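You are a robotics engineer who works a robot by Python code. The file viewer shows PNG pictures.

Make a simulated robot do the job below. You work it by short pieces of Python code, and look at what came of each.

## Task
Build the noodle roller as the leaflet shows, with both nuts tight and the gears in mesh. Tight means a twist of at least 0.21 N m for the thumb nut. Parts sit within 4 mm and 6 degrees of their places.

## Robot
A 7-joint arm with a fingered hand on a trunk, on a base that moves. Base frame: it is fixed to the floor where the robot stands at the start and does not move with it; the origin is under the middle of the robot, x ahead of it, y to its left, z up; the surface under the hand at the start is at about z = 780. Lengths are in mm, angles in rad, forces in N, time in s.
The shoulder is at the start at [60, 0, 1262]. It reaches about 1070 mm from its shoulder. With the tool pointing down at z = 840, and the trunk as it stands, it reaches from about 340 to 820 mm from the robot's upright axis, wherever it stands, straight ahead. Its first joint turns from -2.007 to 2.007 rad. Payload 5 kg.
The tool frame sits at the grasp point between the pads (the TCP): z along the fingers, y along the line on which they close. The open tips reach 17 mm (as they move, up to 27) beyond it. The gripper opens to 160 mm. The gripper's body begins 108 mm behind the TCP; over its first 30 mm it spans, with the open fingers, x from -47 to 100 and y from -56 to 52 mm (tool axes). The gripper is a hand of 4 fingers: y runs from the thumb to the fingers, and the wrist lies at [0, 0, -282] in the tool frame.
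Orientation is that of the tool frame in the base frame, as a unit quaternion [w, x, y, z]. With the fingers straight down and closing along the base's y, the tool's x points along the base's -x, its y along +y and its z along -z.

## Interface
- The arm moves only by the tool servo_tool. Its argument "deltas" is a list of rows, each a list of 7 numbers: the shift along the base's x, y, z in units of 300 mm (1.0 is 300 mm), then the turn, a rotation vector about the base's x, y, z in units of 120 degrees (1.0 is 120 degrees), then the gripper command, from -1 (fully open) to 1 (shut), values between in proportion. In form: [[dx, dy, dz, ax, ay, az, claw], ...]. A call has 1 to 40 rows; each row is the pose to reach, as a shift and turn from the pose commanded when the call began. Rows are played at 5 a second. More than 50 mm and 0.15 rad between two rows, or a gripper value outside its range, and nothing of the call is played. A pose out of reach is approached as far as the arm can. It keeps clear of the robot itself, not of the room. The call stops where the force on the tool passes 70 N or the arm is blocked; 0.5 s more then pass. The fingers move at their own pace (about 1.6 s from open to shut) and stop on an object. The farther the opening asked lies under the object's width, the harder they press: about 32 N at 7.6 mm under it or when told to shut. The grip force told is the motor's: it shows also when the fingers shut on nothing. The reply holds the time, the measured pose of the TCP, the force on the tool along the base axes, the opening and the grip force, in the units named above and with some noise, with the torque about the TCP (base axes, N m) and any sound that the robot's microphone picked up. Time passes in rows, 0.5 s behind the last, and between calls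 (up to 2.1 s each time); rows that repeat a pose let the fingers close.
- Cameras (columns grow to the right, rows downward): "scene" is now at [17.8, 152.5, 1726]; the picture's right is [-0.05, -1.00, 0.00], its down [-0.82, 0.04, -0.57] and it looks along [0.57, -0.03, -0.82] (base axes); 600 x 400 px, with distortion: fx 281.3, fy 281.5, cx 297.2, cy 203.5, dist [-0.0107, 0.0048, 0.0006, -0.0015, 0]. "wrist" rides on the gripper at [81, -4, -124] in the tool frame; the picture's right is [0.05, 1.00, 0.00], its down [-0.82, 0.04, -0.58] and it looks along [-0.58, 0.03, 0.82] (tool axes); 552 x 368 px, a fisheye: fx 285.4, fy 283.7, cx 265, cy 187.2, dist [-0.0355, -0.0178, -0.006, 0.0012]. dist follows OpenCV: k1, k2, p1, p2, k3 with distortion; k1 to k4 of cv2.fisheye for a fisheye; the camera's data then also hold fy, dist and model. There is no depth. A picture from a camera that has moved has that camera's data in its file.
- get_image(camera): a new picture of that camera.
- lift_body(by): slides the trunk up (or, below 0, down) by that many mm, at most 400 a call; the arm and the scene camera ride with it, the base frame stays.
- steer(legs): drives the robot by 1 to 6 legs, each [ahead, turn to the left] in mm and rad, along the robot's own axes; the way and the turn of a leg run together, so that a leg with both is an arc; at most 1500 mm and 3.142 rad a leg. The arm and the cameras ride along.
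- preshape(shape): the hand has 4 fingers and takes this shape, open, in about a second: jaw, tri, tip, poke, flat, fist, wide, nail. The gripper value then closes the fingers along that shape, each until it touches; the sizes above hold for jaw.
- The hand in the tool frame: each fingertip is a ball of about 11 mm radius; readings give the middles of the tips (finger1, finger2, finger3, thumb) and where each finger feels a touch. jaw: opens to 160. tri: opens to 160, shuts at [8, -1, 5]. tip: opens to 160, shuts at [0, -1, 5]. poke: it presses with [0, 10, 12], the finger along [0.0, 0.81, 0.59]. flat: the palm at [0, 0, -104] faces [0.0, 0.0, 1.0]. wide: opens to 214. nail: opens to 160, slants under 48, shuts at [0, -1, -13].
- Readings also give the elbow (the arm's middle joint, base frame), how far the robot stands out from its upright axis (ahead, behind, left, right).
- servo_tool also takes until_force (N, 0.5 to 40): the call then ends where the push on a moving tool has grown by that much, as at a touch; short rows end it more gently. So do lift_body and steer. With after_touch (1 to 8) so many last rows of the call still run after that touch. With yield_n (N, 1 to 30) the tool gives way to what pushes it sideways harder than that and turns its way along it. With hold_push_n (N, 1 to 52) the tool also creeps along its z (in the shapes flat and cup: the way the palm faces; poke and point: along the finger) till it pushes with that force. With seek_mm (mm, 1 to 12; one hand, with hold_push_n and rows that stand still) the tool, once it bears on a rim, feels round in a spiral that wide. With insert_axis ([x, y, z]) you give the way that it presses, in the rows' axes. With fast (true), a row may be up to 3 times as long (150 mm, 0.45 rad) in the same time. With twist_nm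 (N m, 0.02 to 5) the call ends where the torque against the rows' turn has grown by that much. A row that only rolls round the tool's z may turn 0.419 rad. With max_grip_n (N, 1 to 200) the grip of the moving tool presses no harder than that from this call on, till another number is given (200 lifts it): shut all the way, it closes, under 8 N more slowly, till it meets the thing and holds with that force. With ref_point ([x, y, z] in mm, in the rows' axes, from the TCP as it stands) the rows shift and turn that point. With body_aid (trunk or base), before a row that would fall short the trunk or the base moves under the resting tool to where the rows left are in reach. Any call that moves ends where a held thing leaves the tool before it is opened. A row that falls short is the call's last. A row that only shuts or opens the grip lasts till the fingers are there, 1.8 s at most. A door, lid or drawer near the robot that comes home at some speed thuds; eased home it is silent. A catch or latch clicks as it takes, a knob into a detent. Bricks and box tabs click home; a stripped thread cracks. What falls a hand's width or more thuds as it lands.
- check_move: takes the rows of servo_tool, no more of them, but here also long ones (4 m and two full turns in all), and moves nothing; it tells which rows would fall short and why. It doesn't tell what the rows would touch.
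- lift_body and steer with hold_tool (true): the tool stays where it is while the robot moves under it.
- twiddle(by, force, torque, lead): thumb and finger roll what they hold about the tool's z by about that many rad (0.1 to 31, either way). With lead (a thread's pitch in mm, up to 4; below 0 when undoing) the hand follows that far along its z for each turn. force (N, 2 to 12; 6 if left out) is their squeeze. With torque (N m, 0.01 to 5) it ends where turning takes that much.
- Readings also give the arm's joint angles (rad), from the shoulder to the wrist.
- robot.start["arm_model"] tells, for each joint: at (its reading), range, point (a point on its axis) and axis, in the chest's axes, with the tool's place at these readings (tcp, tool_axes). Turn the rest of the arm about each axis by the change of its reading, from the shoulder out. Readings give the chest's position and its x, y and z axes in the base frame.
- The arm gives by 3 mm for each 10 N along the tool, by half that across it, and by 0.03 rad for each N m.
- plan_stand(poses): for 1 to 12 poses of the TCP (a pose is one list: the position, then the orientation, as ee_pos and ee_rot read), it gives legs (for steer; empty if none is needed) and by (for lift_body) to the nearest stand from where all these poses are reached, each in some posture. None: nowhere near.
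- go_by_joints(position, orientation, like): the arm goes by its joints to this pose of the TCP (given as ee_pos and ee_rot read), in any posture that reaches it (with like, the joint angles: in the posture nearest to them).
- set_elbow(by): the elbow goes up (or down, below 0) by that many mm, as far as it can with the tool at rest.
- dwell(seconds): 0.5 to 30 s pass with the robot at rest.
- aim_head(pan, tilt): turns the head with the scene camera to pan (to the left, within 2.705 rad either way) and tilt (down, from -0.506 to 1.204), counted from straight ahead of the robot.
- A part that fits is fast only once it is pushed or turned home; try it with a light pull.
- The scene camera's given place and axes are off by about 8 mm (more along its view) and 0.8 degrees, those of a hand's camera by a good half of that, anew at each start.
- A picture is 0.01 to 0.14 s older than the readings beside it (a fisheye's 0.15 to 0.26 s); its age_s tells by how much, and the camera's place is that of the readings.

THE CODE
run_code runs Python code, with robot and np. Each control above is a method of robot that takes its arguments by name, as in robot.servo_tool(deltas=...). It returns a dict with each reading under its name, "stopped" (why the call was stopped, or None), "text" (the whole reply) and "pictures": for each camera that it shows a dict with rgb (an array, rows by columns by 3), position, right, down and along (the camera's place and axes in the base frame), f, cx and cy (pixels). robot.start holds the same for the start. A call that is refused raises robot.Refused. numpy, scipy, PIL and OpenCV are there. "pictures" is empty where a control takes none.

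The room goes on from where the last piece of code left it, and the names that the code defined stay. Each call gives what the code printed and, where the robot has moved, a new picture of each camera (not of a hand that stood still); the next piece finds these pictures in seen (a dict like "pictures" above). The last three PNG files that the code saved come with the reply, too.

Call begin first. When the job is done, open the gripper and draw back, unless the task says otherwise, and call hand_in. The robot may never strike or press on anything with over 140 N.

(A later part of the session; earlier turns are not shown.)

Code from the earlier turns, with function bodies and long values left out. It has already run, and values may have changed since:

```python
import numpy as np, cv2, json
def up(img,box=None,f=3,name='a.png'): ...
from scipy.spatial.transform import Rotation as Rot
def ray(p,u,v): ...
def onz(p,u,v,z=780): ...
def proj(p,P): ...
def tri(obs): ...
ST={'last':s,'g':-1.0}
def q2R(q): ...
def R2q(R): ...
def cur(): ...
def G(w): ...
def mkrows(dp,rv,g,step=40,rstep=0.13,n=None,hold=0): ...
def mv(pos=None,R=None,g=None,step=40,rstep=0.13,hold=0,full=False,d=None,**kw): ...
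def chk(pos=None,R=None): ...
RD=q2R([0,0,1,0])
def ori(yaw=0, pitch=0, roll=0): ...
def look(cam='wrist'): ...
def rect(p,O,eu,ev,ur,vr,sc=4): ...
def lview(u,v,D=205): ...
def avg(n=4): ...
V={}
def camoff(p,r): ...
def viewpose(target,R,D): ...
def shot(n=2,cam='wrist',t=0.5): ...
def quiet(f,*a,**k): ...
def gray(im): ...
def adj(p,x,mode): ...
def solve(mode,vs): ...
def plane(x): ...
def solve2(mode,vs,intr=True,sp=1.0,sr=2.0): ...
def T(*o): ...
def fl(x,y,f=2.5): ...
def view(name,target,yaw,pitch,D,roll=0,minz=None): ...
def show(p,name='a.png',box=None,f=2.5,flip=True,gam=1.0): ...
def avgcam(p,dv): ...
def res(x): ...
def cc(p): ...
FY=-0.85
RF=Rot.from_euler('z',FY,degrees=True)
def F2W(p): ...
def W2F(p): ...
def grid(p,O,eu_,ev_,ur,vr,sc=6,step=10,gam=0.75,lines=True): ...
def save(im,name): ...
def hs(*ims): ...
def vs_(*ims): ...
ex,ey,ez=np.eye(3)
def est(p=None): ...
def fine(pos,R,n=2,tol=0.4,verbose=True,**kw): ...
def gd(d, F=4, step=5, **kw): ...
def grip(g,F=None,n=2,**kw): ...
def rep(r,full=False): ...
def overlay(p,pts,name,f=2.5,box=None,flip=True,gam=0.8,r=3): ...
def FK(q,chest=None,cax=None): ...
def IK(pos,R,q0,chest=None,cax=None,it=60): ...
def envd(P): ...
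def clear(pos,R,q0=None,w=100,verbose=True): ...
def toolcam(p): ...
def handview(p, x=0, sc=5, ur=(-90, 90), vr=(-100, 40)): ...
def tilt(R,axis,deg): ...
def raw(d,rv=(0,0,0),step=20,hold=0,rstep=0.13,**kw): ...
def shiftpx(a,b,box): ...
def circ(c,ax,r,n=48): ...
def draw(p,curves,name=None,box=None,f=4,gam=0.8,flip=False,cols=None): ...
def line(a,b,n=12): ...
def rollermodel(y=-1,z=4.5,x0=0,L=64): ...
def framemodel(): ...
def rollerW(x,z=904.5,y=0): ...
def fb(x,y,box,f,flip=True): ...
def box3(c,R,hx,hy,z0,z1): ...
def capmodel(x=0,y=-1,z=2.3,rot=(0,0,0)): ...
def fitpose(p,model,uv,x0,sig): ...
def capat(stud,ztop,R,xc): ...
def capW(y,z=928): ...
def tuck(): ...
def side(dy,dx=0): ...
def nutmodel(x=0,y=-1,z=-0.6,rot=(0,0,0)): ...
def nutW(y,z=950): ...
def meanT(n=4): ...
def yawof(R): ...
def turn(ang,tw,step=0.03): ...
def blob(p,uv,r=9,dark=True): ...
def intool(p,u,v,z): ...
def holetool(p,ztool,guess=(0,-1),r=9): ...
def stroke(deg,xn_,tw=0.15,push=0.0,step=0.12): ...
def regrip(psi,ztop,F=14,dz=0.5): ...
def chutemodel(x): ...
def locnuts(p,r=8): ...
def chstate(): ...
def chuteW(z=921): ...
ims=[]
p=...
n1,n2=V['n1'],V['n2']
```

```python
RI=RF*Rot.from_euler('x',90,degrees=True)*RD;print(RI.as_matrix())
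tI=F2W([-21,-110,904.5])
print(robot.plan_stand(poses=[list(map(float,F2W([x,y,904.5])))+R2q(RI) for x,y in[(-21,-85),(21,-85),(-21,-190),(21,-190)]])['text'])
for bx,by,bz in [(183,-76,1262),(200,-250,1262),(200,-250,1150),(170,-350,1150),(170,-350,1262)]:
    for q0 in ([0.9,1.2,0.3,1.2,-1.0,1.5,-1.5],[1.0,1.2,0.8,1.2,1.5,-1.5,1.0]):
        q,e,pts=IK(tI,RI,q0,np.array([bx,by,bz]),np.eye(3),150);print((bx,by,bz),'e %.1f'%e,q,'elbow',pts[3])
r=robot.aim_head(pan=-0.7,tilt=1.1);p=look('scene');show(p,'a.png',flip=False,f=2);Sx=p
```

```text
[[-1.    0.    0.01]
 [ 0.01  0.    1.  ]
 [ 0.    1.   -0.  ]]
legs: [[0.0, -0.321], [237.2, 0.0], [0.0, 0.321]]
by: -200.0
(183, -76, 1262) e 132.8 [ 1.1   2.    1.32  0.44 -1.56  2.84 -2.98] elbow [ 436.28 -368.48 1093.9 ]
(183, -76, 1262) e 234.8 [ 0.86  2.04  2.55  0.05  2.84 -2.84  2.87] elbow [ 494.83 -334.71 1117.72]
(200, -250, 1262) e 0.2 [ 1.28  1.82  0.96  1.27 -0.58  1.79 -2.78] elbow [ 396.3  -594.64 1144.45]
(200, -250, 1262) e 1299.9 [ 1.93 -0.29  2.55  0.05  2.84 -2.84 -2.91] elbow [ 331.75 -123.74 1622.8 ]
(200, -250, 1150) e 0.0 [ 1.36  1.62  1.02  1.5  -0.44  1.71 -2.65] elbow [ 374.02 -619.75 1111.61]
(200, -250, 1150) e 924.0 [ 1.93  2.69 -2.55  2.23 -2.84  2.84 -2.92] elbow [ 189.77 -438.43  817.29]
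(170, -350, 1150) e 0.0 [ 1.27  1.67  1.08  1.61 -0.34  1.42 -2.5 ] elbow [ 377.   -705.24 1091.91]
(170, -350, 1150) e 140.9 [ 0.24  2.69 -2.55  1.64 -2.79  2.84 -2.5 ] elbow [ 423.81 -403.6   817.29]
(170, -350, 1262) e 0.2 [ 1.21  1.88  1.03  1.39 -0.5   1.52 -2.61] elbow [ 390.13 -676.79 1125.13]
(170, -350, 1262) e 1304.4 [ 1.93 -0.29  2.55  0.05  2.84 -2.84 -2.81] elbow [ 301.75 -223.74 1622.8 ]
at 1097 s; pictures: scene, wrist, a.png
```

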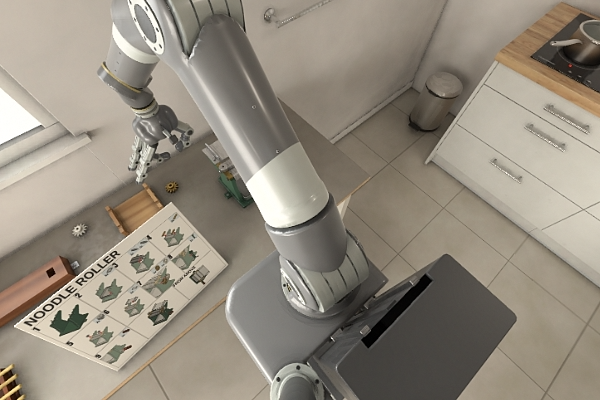

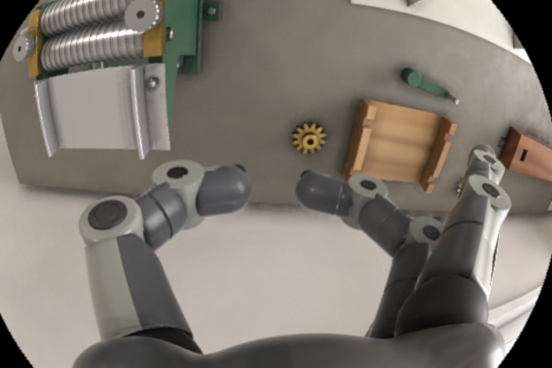

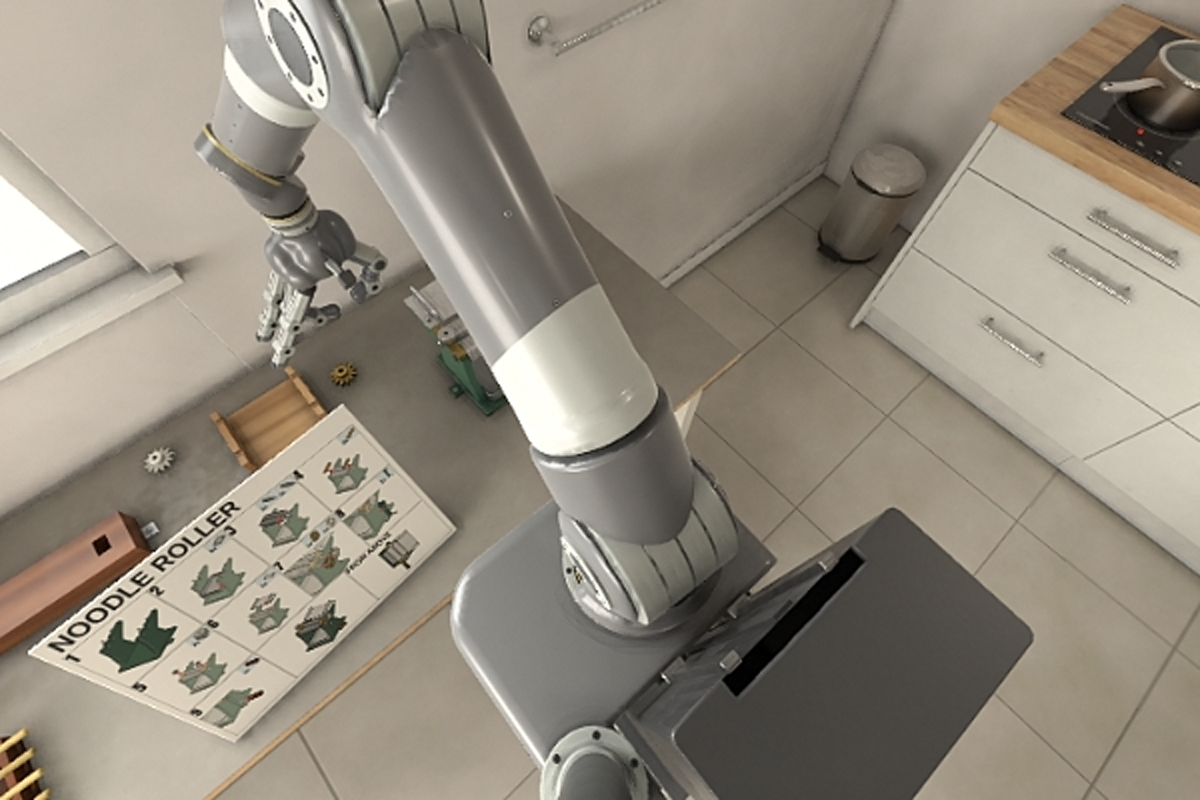

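```python
robot.aim_head(pan=-0.35,tilt=1.0)
quiet(grip,G(60),n=3)
quiet(mv,[860,-20,1000],ori(-90))
quiet(mv,[880,0,980],ori(-170))
Rg=ori(-232)
GB=np.array([910.2,21.2,0])
r=quiet(mv,GB+[0,0,900],Rg);print(r['joint angles'],r['elbow'])
quiet(mv,GB+[0,0,830],Rg,hold=2)
p=shot(3);V['g1']=p
save(hs(grid(p,[0,0,789.5],ex,ey,(875,945),(-15,55),9,5),grid(p,[0,0,802],ex,ey,(875,945),(-15,55),9,5)),'a.png')
Sx=look('scene');show(Sx,'b.png',flip=False,f=2)
```

```text
[-0.576, 1.187, -0.693, 1.243, 0.468, 1.155, 1.888] [573.6, 92.0, 1376.7]
at 1109 s; pictures: scene, wrist, a.png, b.png
```

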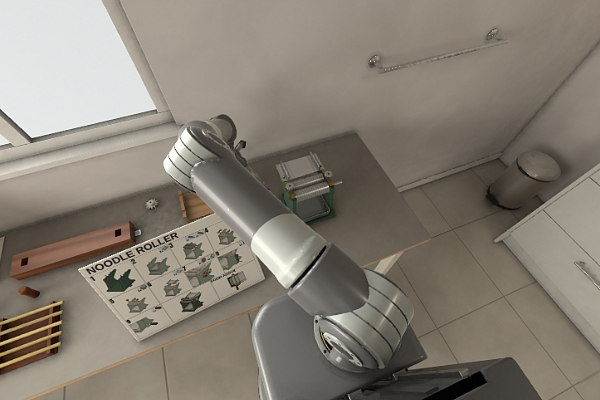

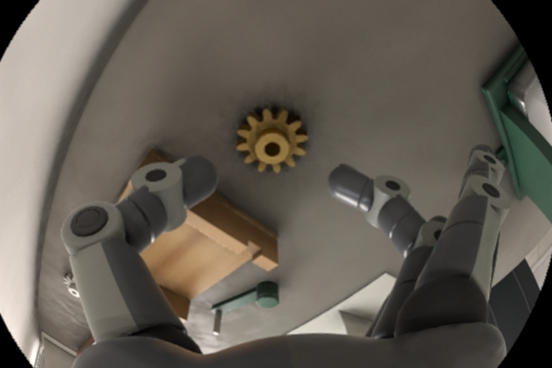

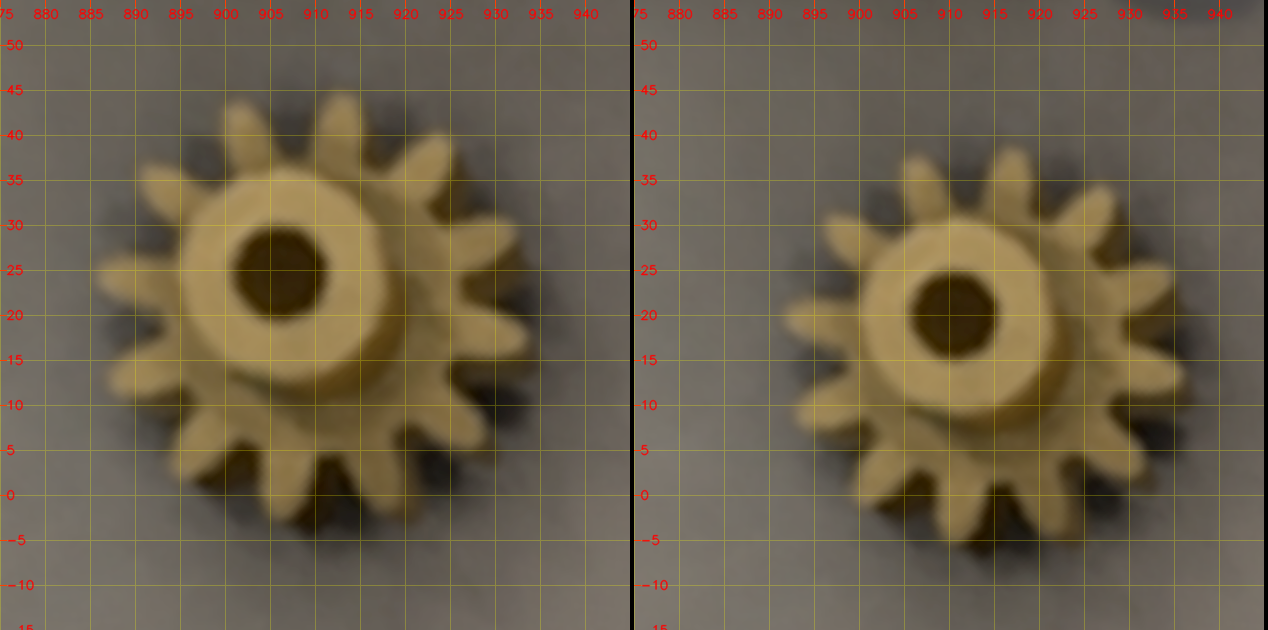

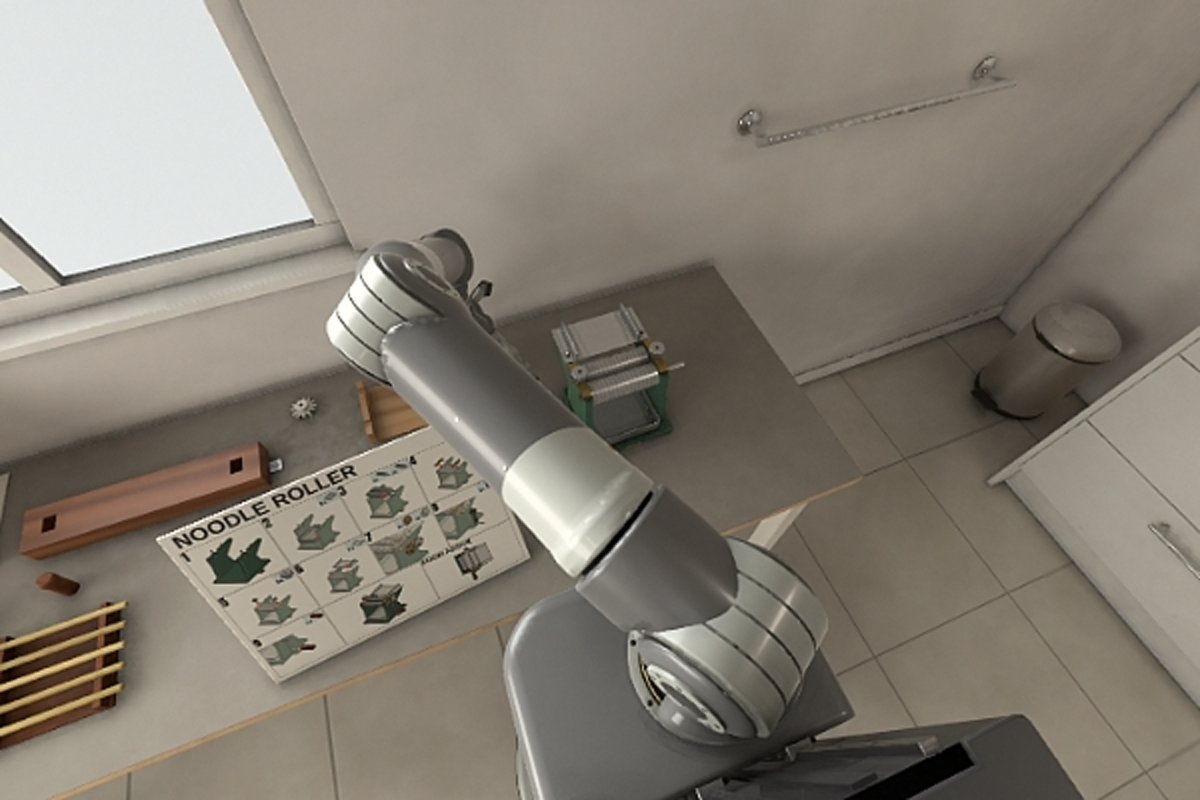

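```python
quiet(grip,G(34),n=3)
Rg=ori(-232.9);GB=np.array([909.9,20.6,0]);tg=GB-Rg.apply([0,-1,0])
P,_=fine(tg+[0,0,808],Rg,n=2,tol=0.6)
r=gd([0,0,-26],2,step=2)
p=shot();P,Rn=est(p);print(P,p['r']['fingertips']);h=holetool(p,P[2]-802,r=13);print(h)
draw(toolcam(p),[circ(h,ez,5),circ(h,ez,11),circ(h+[0,0,12.5],ez,24)],'a.png',(200,120,345,240),7);
```

```text
at [910.52  19.51 807.86] err [ 1.42 -0.48 -0.14] roterr(mrad) [ 2.42  4.37 -3.95] F [-0.12, -0.26, 0.0]
t 1117.0 pos [911.1, 18.9, 789.2] F [0.1, -0.6, 0.9] T [0.01, 0.0, -0.03] w 34.1 gf 0.0 STOP: stopped in row 13: the force on the tool changed by as much as was asked; the commanded pose now lies on the row's line, as far along as the tool got
   extra {'touch': [None, [3.5, 20.4, -1.2], None, None], 'stopped in row 13': "the force on the tool changed by as much as was asked; the commanded pose now lies on the row's line, as far along as the tool got"}
[910.34  20.   788.89] [[30.3, 121.7, -12.2], [0.2, 27.0, -12.0], [-30.2, 123.8, -14.1], [-0.3, -30.2, -14.0]]
[ -0.16  -1.71 -13.11]
at 1117 s; pictures: scene, wrist, a.png
```

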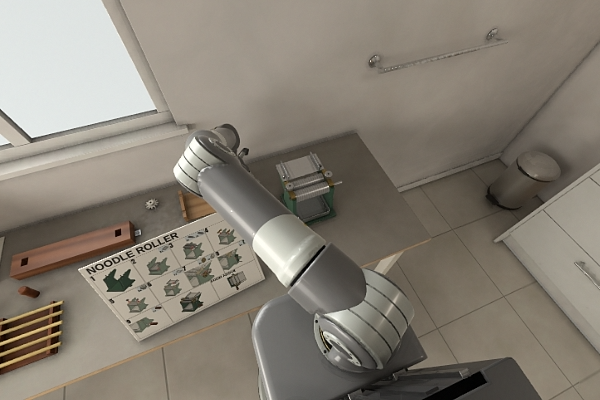

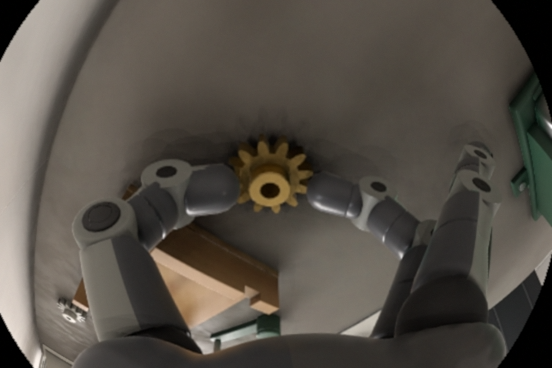

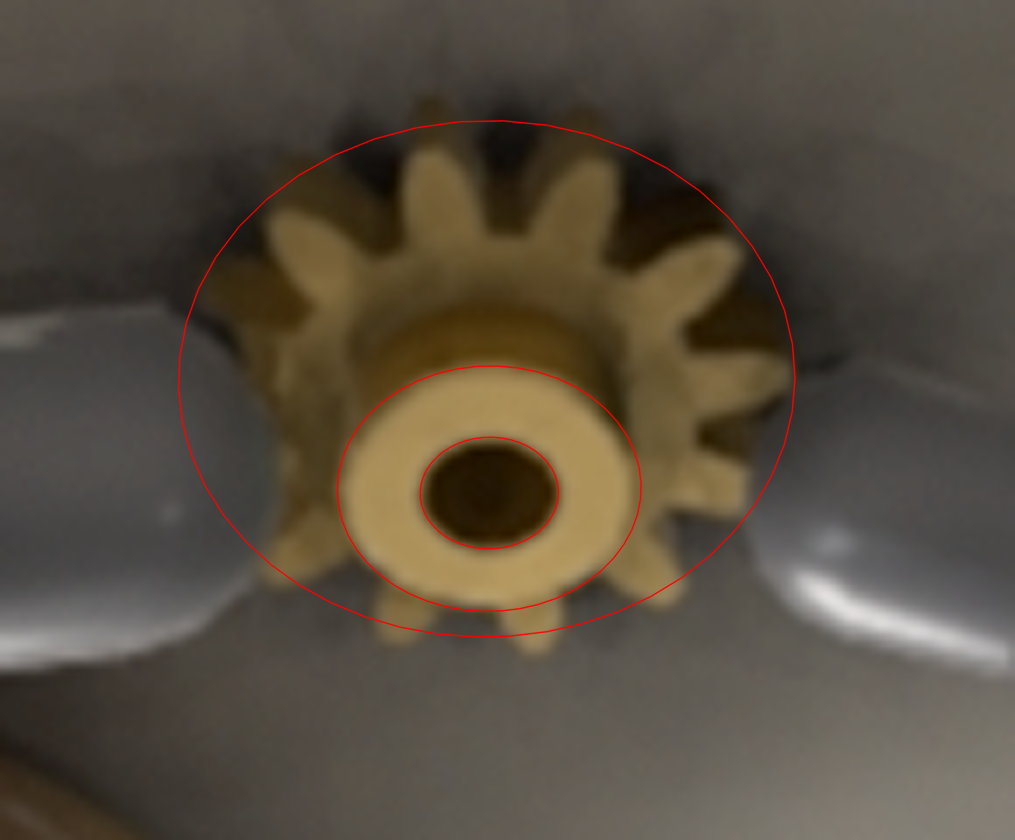

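```python
ST['g']=1
r=rep(robot.servo_tool(deltas=[[0,0,0,0,0,0,1]]*10,max_grip_n=9,hold_push_n=3));print(r['fingertips'])
r=rep(robot.dwell(seconds=1));print(r['fingertips'])
p0=shot()
r=raw([0,0,16],step=4,hold=3);rep(r);print(r['fingertips'])
p=shot()
save(hs(up(p0['rgb'],(200,120,345,240),5),up(p['rgb'],(200,120,345,240),5)),'a.png')
```

```text
t 1121.2 pos [909.1, 18.7, 789.4] F [-1.2, -1.1, 3.5] T [-0.25, 0.35, 0.03] w 15.6 gf 9.1 STOP: None
   extra {'mean force': [-0.88, -0.83, 3.89], 'touch': [[30.0, 101.4, 10.8], [0.5, 9.0, -11.2], [-30.3, 99.5, 11.0], [0.4, -11.9, -11.7]]}
[[29.6, 102.4, 0.7], [0.1, 16.7, -12.7], [-30.1, 100.6, 2.4], [-0.1, -21.6, -14.0]]
t 1122.2 pos [909.1, 18.6, 789.4] F [-2.2, -1.0, 3.9] T [-0.21, 0.32, -0.01] w 15.6 gf 9.5 STOP: None
   extra {'mean force': [-1.65, -0.97, 3.33], 'touch': [[30.5, 102.1, 10.9], [0.0, 9.6, -10.6], [-30.5, 99.6, 10.6], [0.1, -12.5, -11.0]]}
[[29.6, 102.4, 0.7], [0.1, 16.7, -12.7], [-30.1, 100.6, 2.4], [-0.1, -21.6, -14.0]]
t 1124.2 pos [910.1, 18.6, 803.3] F [0.5, 1.0, -1.9] T [0.0, 0.01, 0.02] w 15.1 gf 8.9 STOP: None
   extra {'mean force': [-0.18, -0.32, -1.19], 'touch': [None, [-0.4, 8.3, -10.3], None, [0.2, -13.1, -9.4]]}
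[[29.8, 100.3, 3.2], [-0.2, 15.9, -11.9], [-30.3, 95.0, 4.9], [-0.2, -23.6, -14.1]]
at 1125 s; pictures: scene, wrist, a.png
```

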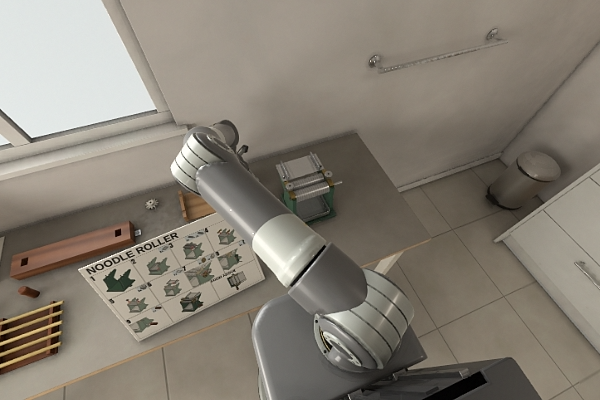

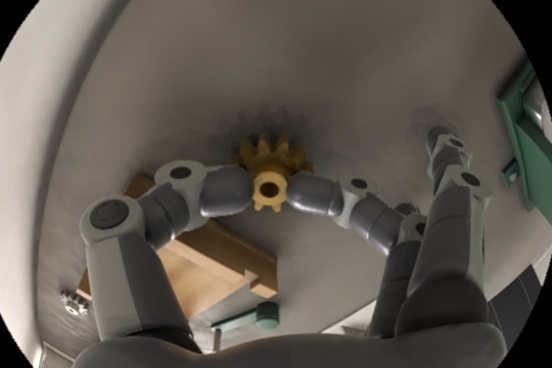

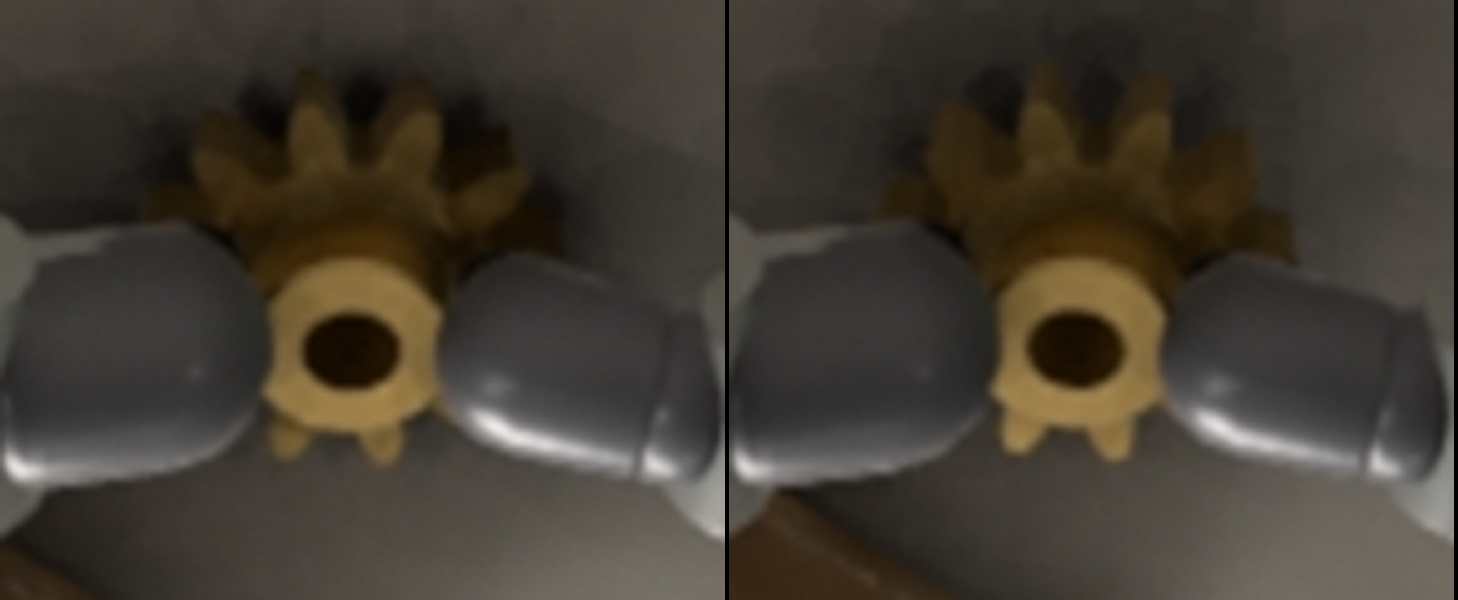

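```python
robot.dwell(seconds=10);p2=shot();print(p2['r']['touch'],p2['r']['fingertips'],p2['r']['grip_width'])
print(blob(p,(270,190),13),blob(p2,(270,190),13))
save(hs(up(p['rgb'],(220,120,325,225),7),up(p2['rgb'],(220,120,325,225),7)),'a.png')
```

```text
[None, [0.7, 9.7, -10.9], None, [0.0, -13.1, -10.6]] [[30.6, 95.8, 5.1], [0.4, 17.1, -12.0], [-30.3, 95.0, 4.9], [0.7, -22.0, -14.8]] 14.8
(np.float64(268.7853109959275), np.float64(189.29780636801183)) (np.float64(269.20364276776195), np.float64(188.81851045094317))
at 1135 s; pictures: scene, wrist, a.png
```

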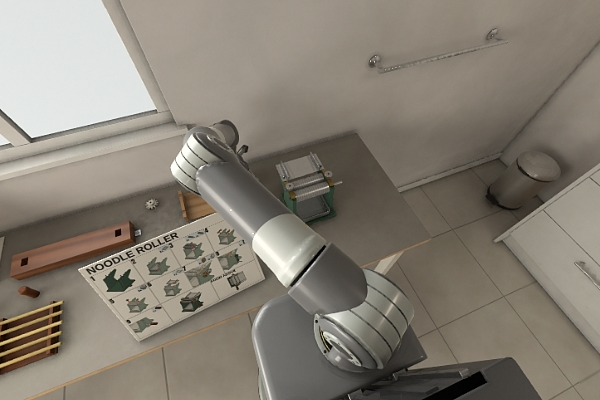

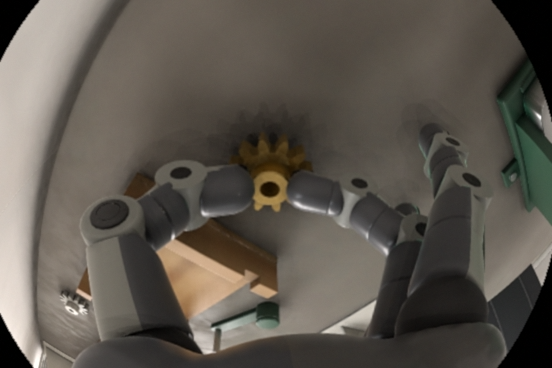

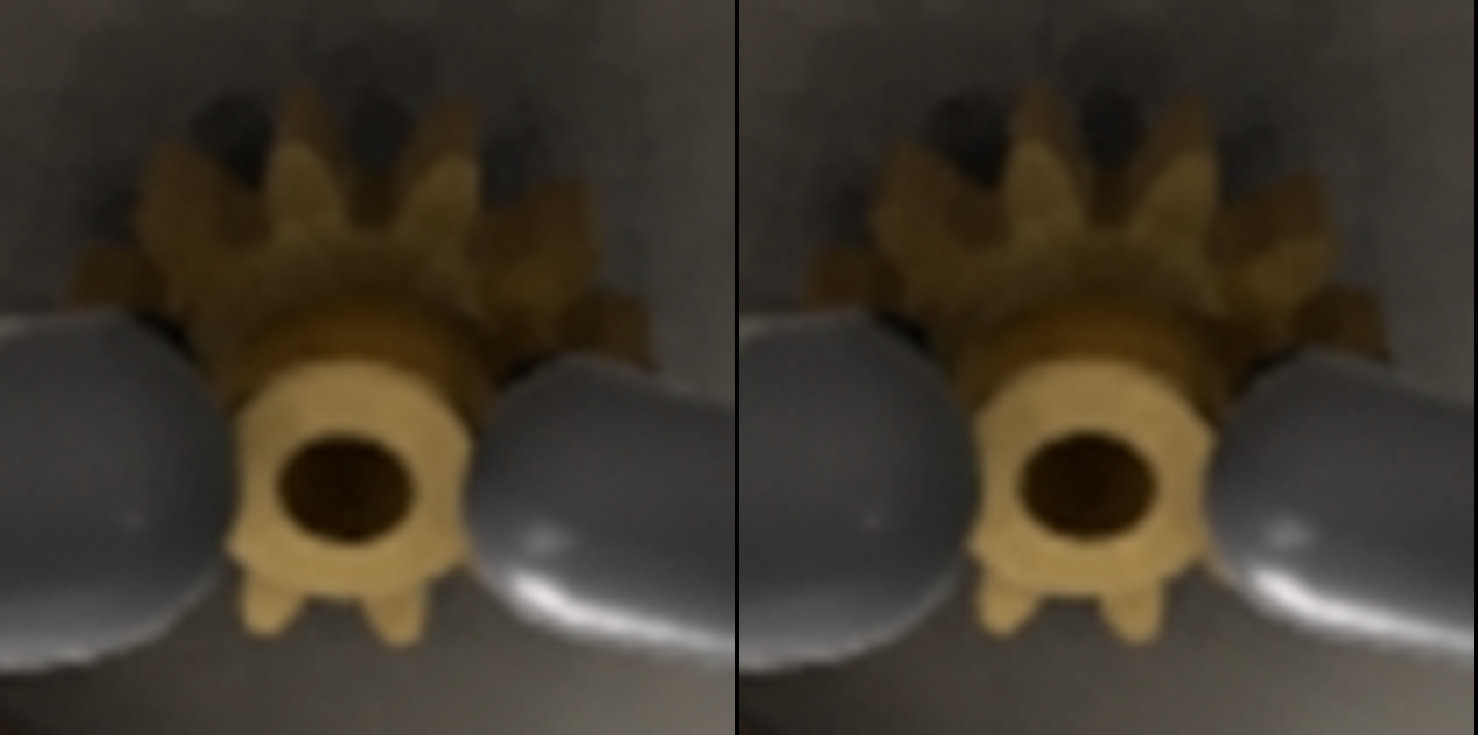

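```python
raw([0,0,-7],step=4,hold=2)
for i in range(4):
    p3=shot(3);print(p3['r']['clock'],np.round(blob(p3,(270,190),13),2),p3['r']['touch'],p3['r']['fingertips'][1::2],p3['r']['grip_width'],p3['r']['mean force'])
    if i<3: robot.dwell(seconds=10)
save(hs(up(p['rgb'],(220,120,325,225),7),up(p3['rgb'],(220,120,325,225),7)),'a.png')
```

```text
1136.6 [269.12 188.82] [None, [-0.2, 9.1, -11.3], None, [0.3, -13.6, -9.6]] [[0.4, 17.1, -12.0], [0.7, -22.0, -14.8]] 14.8 [-0.37, 0.14, -0.91]
1147.1 [267.89 188.5 ] [None, [-0.5, 8.4, -11.5], None, [0.1, -12.7, -8.5]] [[-1.0, 15.6, -11.7], [0.0, -22.8, -13.2]] 14.1 [0.03, 0.21, -1.34]
1157.6 [267.4  186.44] [None, [0.0, 8.4, -3.8], None, [-0.5, -12.2, -2.9]] [[-1.0, 15.6, -11.7], [0.7, -21.8, -14.3]] 13.6 [-0.11, -0.09, -1.07]
1168.2 [266.32 183.95] [None, [-0.1, 7.9, -3.3], None, [0.0, -13.2, -3.3]] [[-0.8, 15.0, -10.6], [0.2, -20.7, -13.0]] 12.2 [0.32, 0.12, 0.78]
at 1168 s; pictures: scene, wrist, a.png
```

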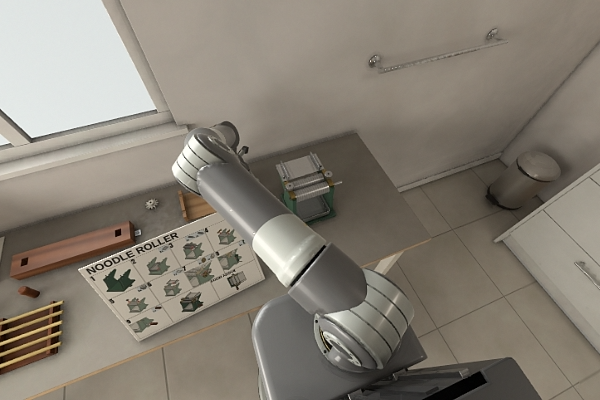

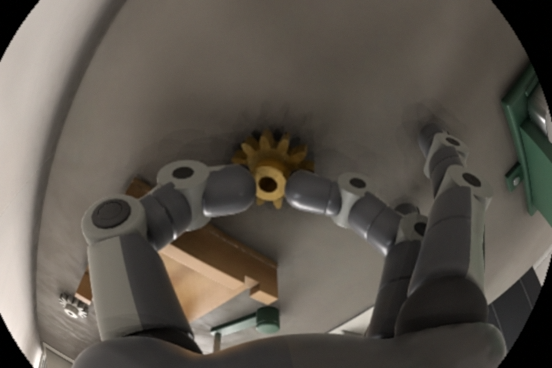

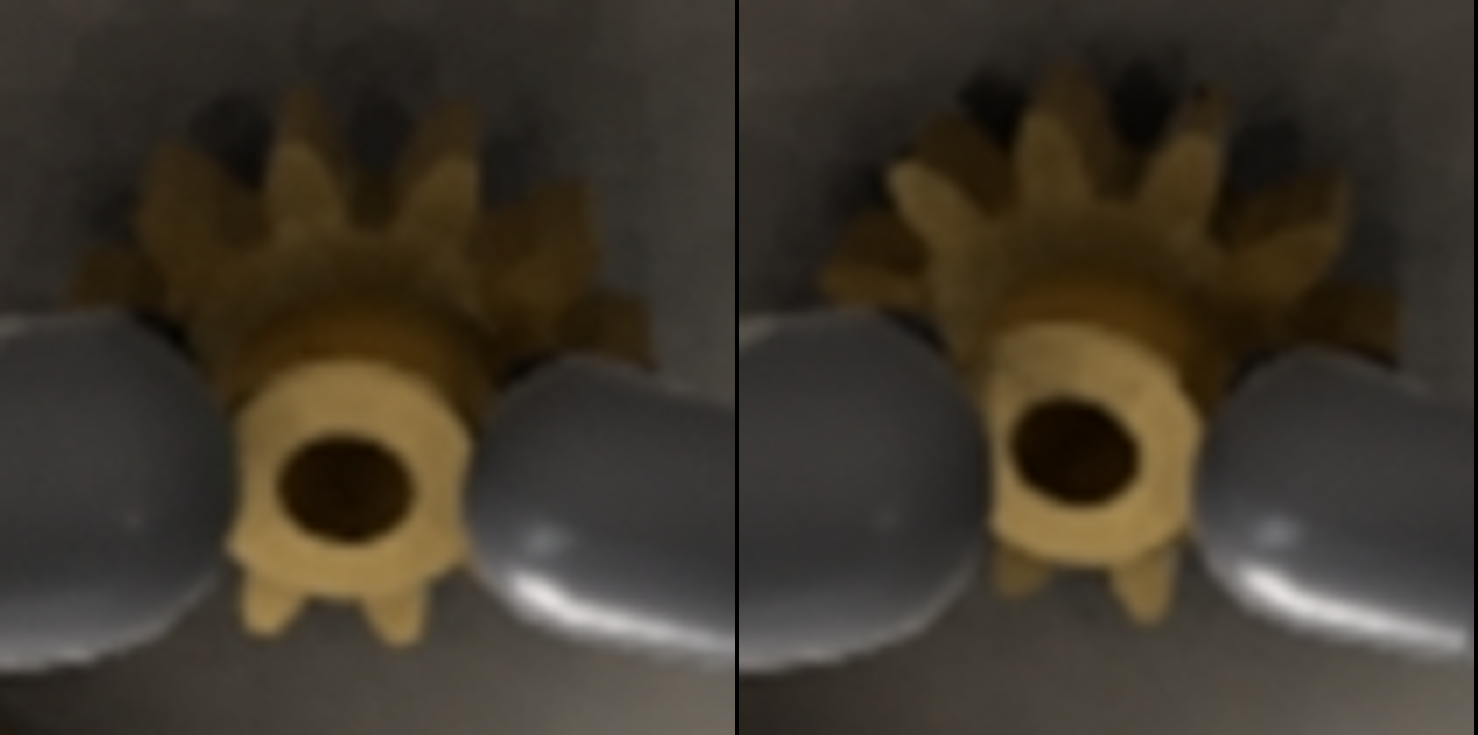

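```python
raw([0,0,-1],hold=1)
grip(G(36),n=4)
gd([0,0,45],3,step=8)
p=shot(3);V['g2']=p
save(hs(grid(p,[0,0,790],ex,ey,(875,945),(-15,55),9,5),grid(p,[0,0,801],ex,ey,(875,945),(-15,55),9,5)),'a.png')
save(hs(grid(p,[0,0,818],ex,ey,(830,990),(70,130),5,10),grid(V['k0'],[0,0,818],ex,ey,(830,990),(70,130),5,10)),'b.png')
save(hs(grid(V['n2'],[0,0,818],ex,ey,(830,990),(70,130),5,10),grid(V['g1'],[0,0,818],ex,ey,(830,990),(70,130),5,10)),'c.png')
```

```text
t 1171.5 pos [910.9, 18.7, 797.7] F [-0.4, -0.7, 0.3] T [-0.03, -0.01, -0.01] w 35.5 gf 0.0 STOP: None
   extra {'mean force': [-0.26, -0.07, 0.3]}
   tips [[29.9, 124.4, -15.6], [0.0, 28.2, -11.2], [-30.3, 123.8, -15.1], [0.2, -30.8, -13.6]] {}
t 1173.7 pos [911.6, 19.7, 840.0] F [-0.2, -0.2, -0.3] T [-0.01, -0.05, -0.01] w 35.5 gf 0.1 STOP: None
at 1174 s; pictures: scene, wrist, a.png, b.png, c.png
```

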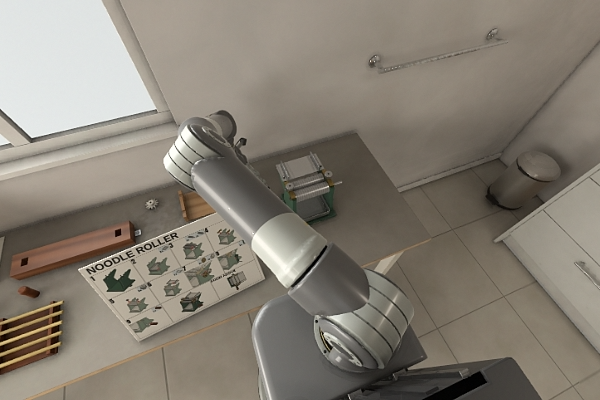

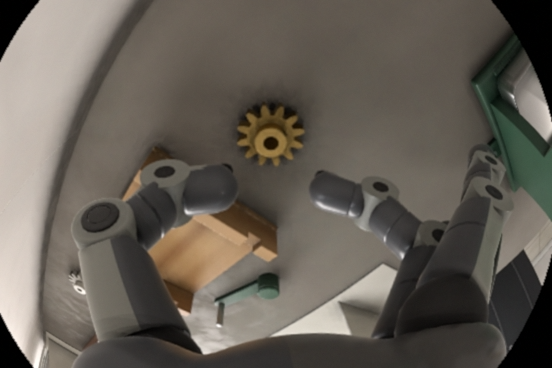

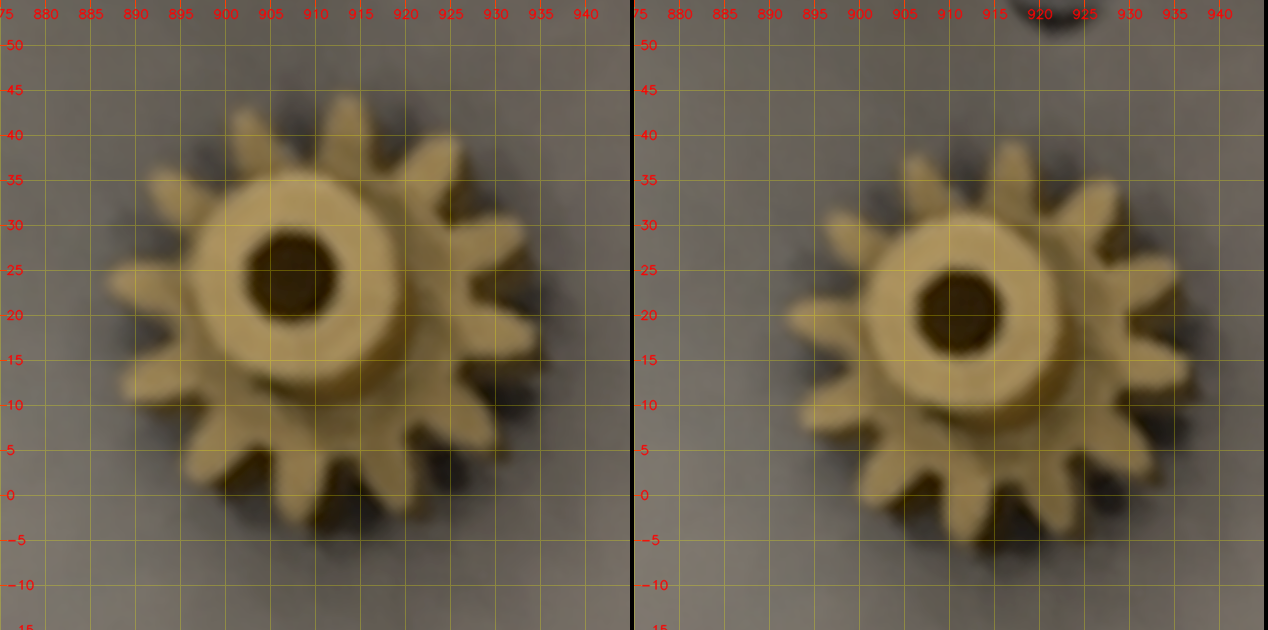

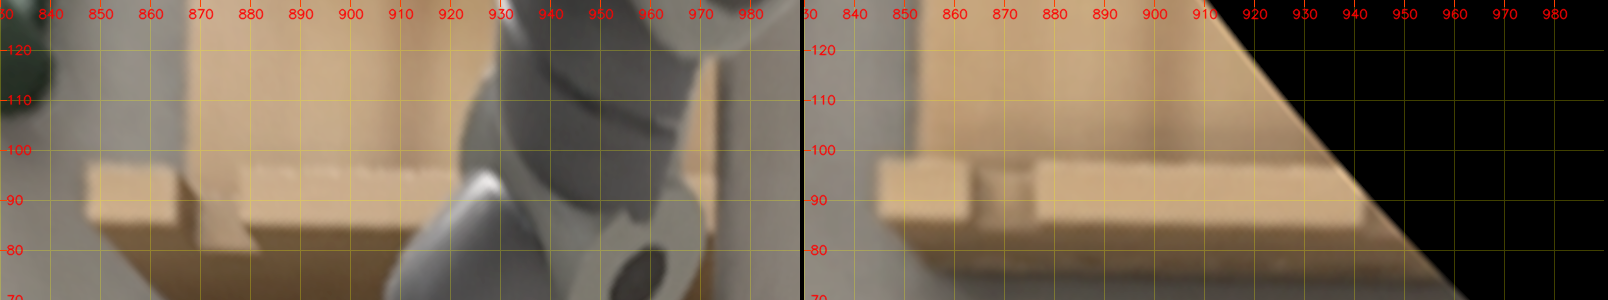

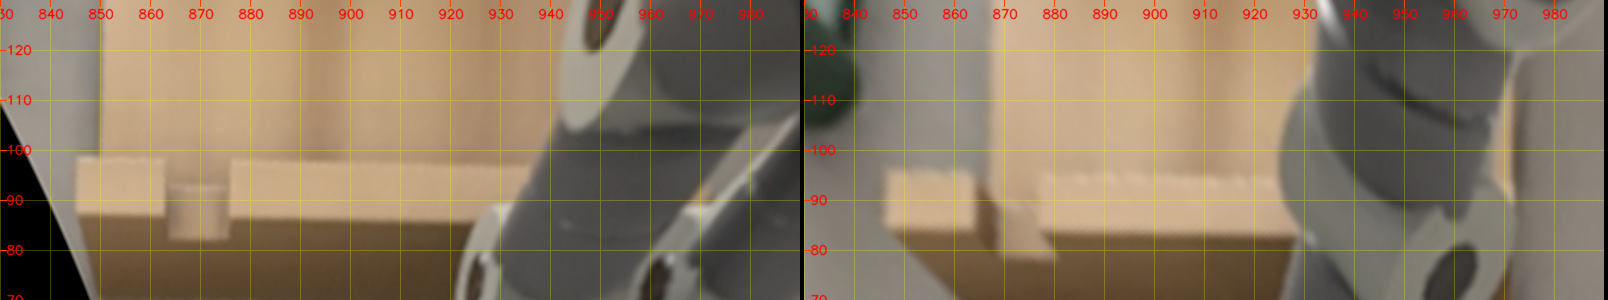

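```python
def hubpinch(c_,Rg,ztop,F=7):
    Rt_=Rg*Rot.from_euler('x',-2.5,degrees=True)
    tg=np.array([c_[0],c_[1],ztop])-Rt_.apply([0,-1.5,-11.7])
    quiet(grip,G(34),n=2)
    P,_=fine(tg+[0,0,14],Rt_,n=2,tol=0.6)
    r=gd([0,0,-20],2,step=2)
    for i in range(2):
        p=shot(1);P,Rn=est(p);h=holetool(p,-11.5,(0,-1.5),r=13);print(P,h)
        if abs(h[0])<0.8 and abs(h[1]+1.5)<1.5: break
        raw(Rn.apply([h[0]*0.8,(h[1]+1.5)*0.8,0])+[0,0,1],hold=1);gd([0,0,-3],2,step=1)
    return h,Rt_
h,Rh=hubpinch([910.8,20.5],Rg,801)
ST['g']=1
r=rep(robot.servo_tool(deltas=[[0,0,0,0,0,0,1]]*9,max_grip_n=7,hold_push_n=3));print(r['fingertips'])
P=np.array(r['ee_pos']);dxy=np.array([909,93])-np.array([910.8,20.5])
rows=[[0,0,z/300,0,0,0,1] for z in(4,10,20,32,44)]+[[dxy[0]*a/300,dxy[1]*a/300,46/300,0,0,0,1] for a in(0.15,0.4,0.65,0.87,1,1)]
r=rep(robot.servo_tool(deltas=rows))
if r.get('touch') and r['touch'][1] is not None:
    r=gd([0,0,-16],2,step=2)
    p=shot(1);print(est(p)[0])
    save(hs(up(p['rgb'],(200,100,345,240),6)),'a.png')
```

```text
at [908.77  19.72 803.55] err [-0.43  0.43  0.17] roterr(mrad) [-0.03 -1.37  5.86] F [0.06, -0.03, -0.05]
t 1180.2 pos [908.2, 19.3, 789.1] F [-0.2, 0.3, 1.1] T [0.01, 0.0, -0.02] w 34.8 gf 0.0 STOP: stopped in row 10: the force on the tool changed by as much as was asked; the commanded pose now lies on the row's line, as far along as the tool got
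   extra {'touch': [None, None, None, [-1.3, -23.1, -2.3]], 'stopped in row 10': "the force on the tool changed by as much as was asked; the commanded pose now lies on the row's line, as far along as the tool got"}
[908.79  20.53 788.77] [  0.75  -1.51 -11.5 ]
t 1184.3 pos [909.3, 19.8, 789.5] F [-0.7, -0.2, 1.6] T [-0.08, 0.03, -0.01] w 16.5 gf 7.2 STOP: None
   extra {'mean force': [-0.4, -0.08, 3.11], 'touch': [[29.8, 97.7, 12.3], [0.3, 8.7, -10.4], [-30.4, 95.9, 13.5], [-1.1, -15.5, -8.8]]}
[[30.7, 97.8, 3.5], [-0.4, 16.7, -12.5], [-30.1, 95.9, 2.5], [-0.3, -22.6, -14.8]]
t 1186.9 pos [906.2, 91.1, 833.7] F [-0.2, -0.4, -1.5] T [-0.04, -0.01, -0.01] w 15.7 gf 6.4 STOP: None
   extra {'touch': [None, [-0.5, 9.8, -10.7], None, [0.2, -13.1, -10.4]]}
t 1188.6 pos [906.0, 91.7, 825.7] F [0.3, -0.5, -0.7] T [-0.01, 0.02, 0.04] w 14.7 gf 7.0 STOP: stopped in row 6: the force on the tool changed by as much as was asked; the commanded pose now lies on the row's line, as far along as the tool got
   extra {'touch': [None, [-0.4, 9.4, -8.4], None, [1.0, -12.1, -11.3]], 'stopped in row 6': "the force on the tool changed by as much as was asked; the commanded pose now lies on the row's line, as far along as the tool got"}
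[905.7   90.93 825.26]
at 1189 s; pictures: scene, wrist, a.png
```

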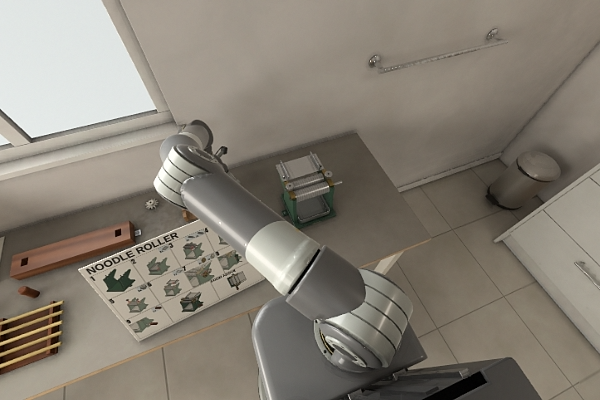

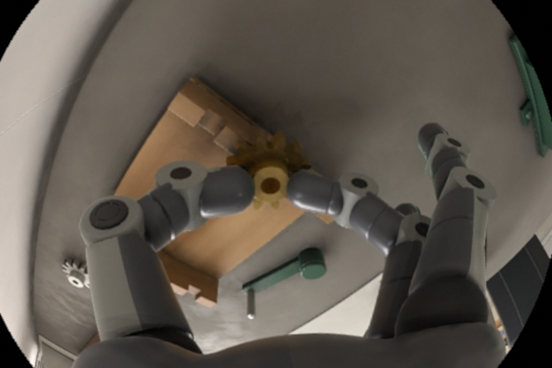

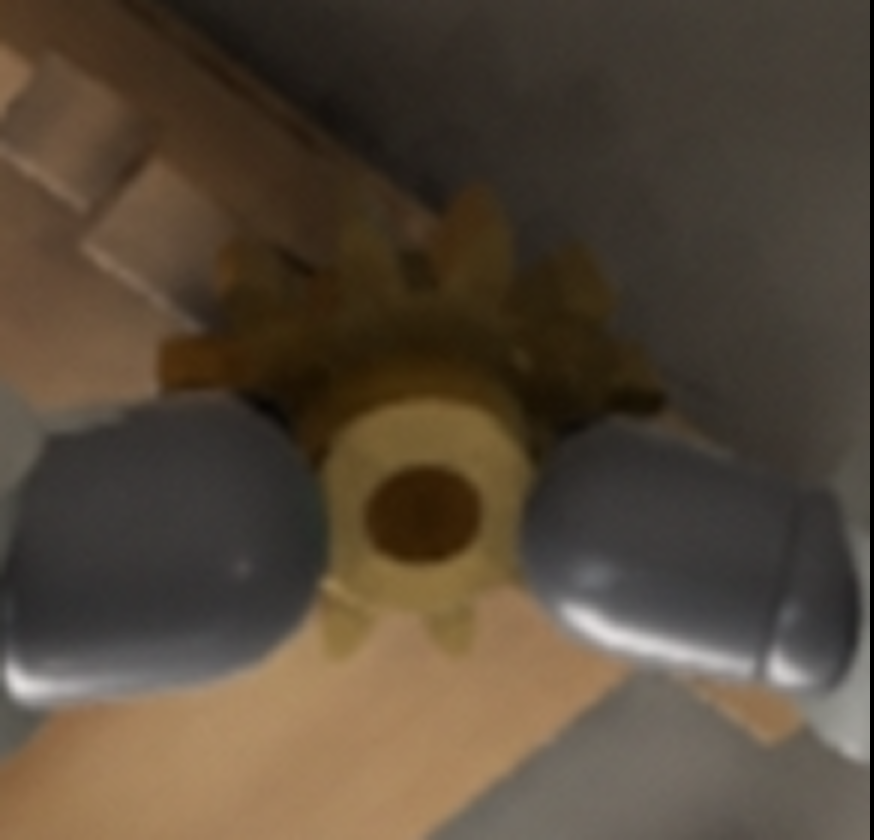

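```python
raw([0,0.7,-0.7],hold=1)
grip(G(36),n=4)
gd([0,0,40],3,step=8)
quiet(mv,[900,70,950],ori(-180))
quiet(robot.preshape,shape='tip');ST['g']=-1
quiet(grip,G(60),n=3)
quiet(mv,[880,70,960],ori(-90))
Rg=ori(7)
quiet(mv,[907,92,930],Rg)
r=quiet(mv,[907,92,865],Rg,hold=2);print(r['joint angles'])
p=shot(3);V['g3']=p
save(hs(grid(p,[0,0,826],ex,ey,(872,942),(57,127),9,5),grid(p,[0,0,837],ex,ey,(872,942),(57,127),9,5)),'a.png')
```

```text
t 1192.0 pos [906.6, 91.7, 823.6] F [-0.3, 0.1, 0.9] T [0.02, 0.02, -0.01] w 36.1 gf 0.1 STOP: None
   extra {'mean force': [-0.08, 0.23, 0.96], 'touch': [None, None, None, [2.9, -22.1, -1.8]]}
   tips [[29.8, 121.8, -12.5], [0.5, 27.9, -11.4], [-29.7, 125.3, -15.6], [-0.5, -31.7, -14.1]] {'touch': [None, None, None, [2.9, -22.1, -1.8]]}
t 1194.0 pos [905.6, 92.8, 864.4] F [-0.1, 0.1, 0.3] T [-0.02, -0.02, -0.02] w 36.1 gf 0.0 STOP: None
[-0.162, 1.152, 0.23, 1.178, -0.546, 0.981, -1.541]
at 1208 s; pictures: scene, wrist, a.png
```

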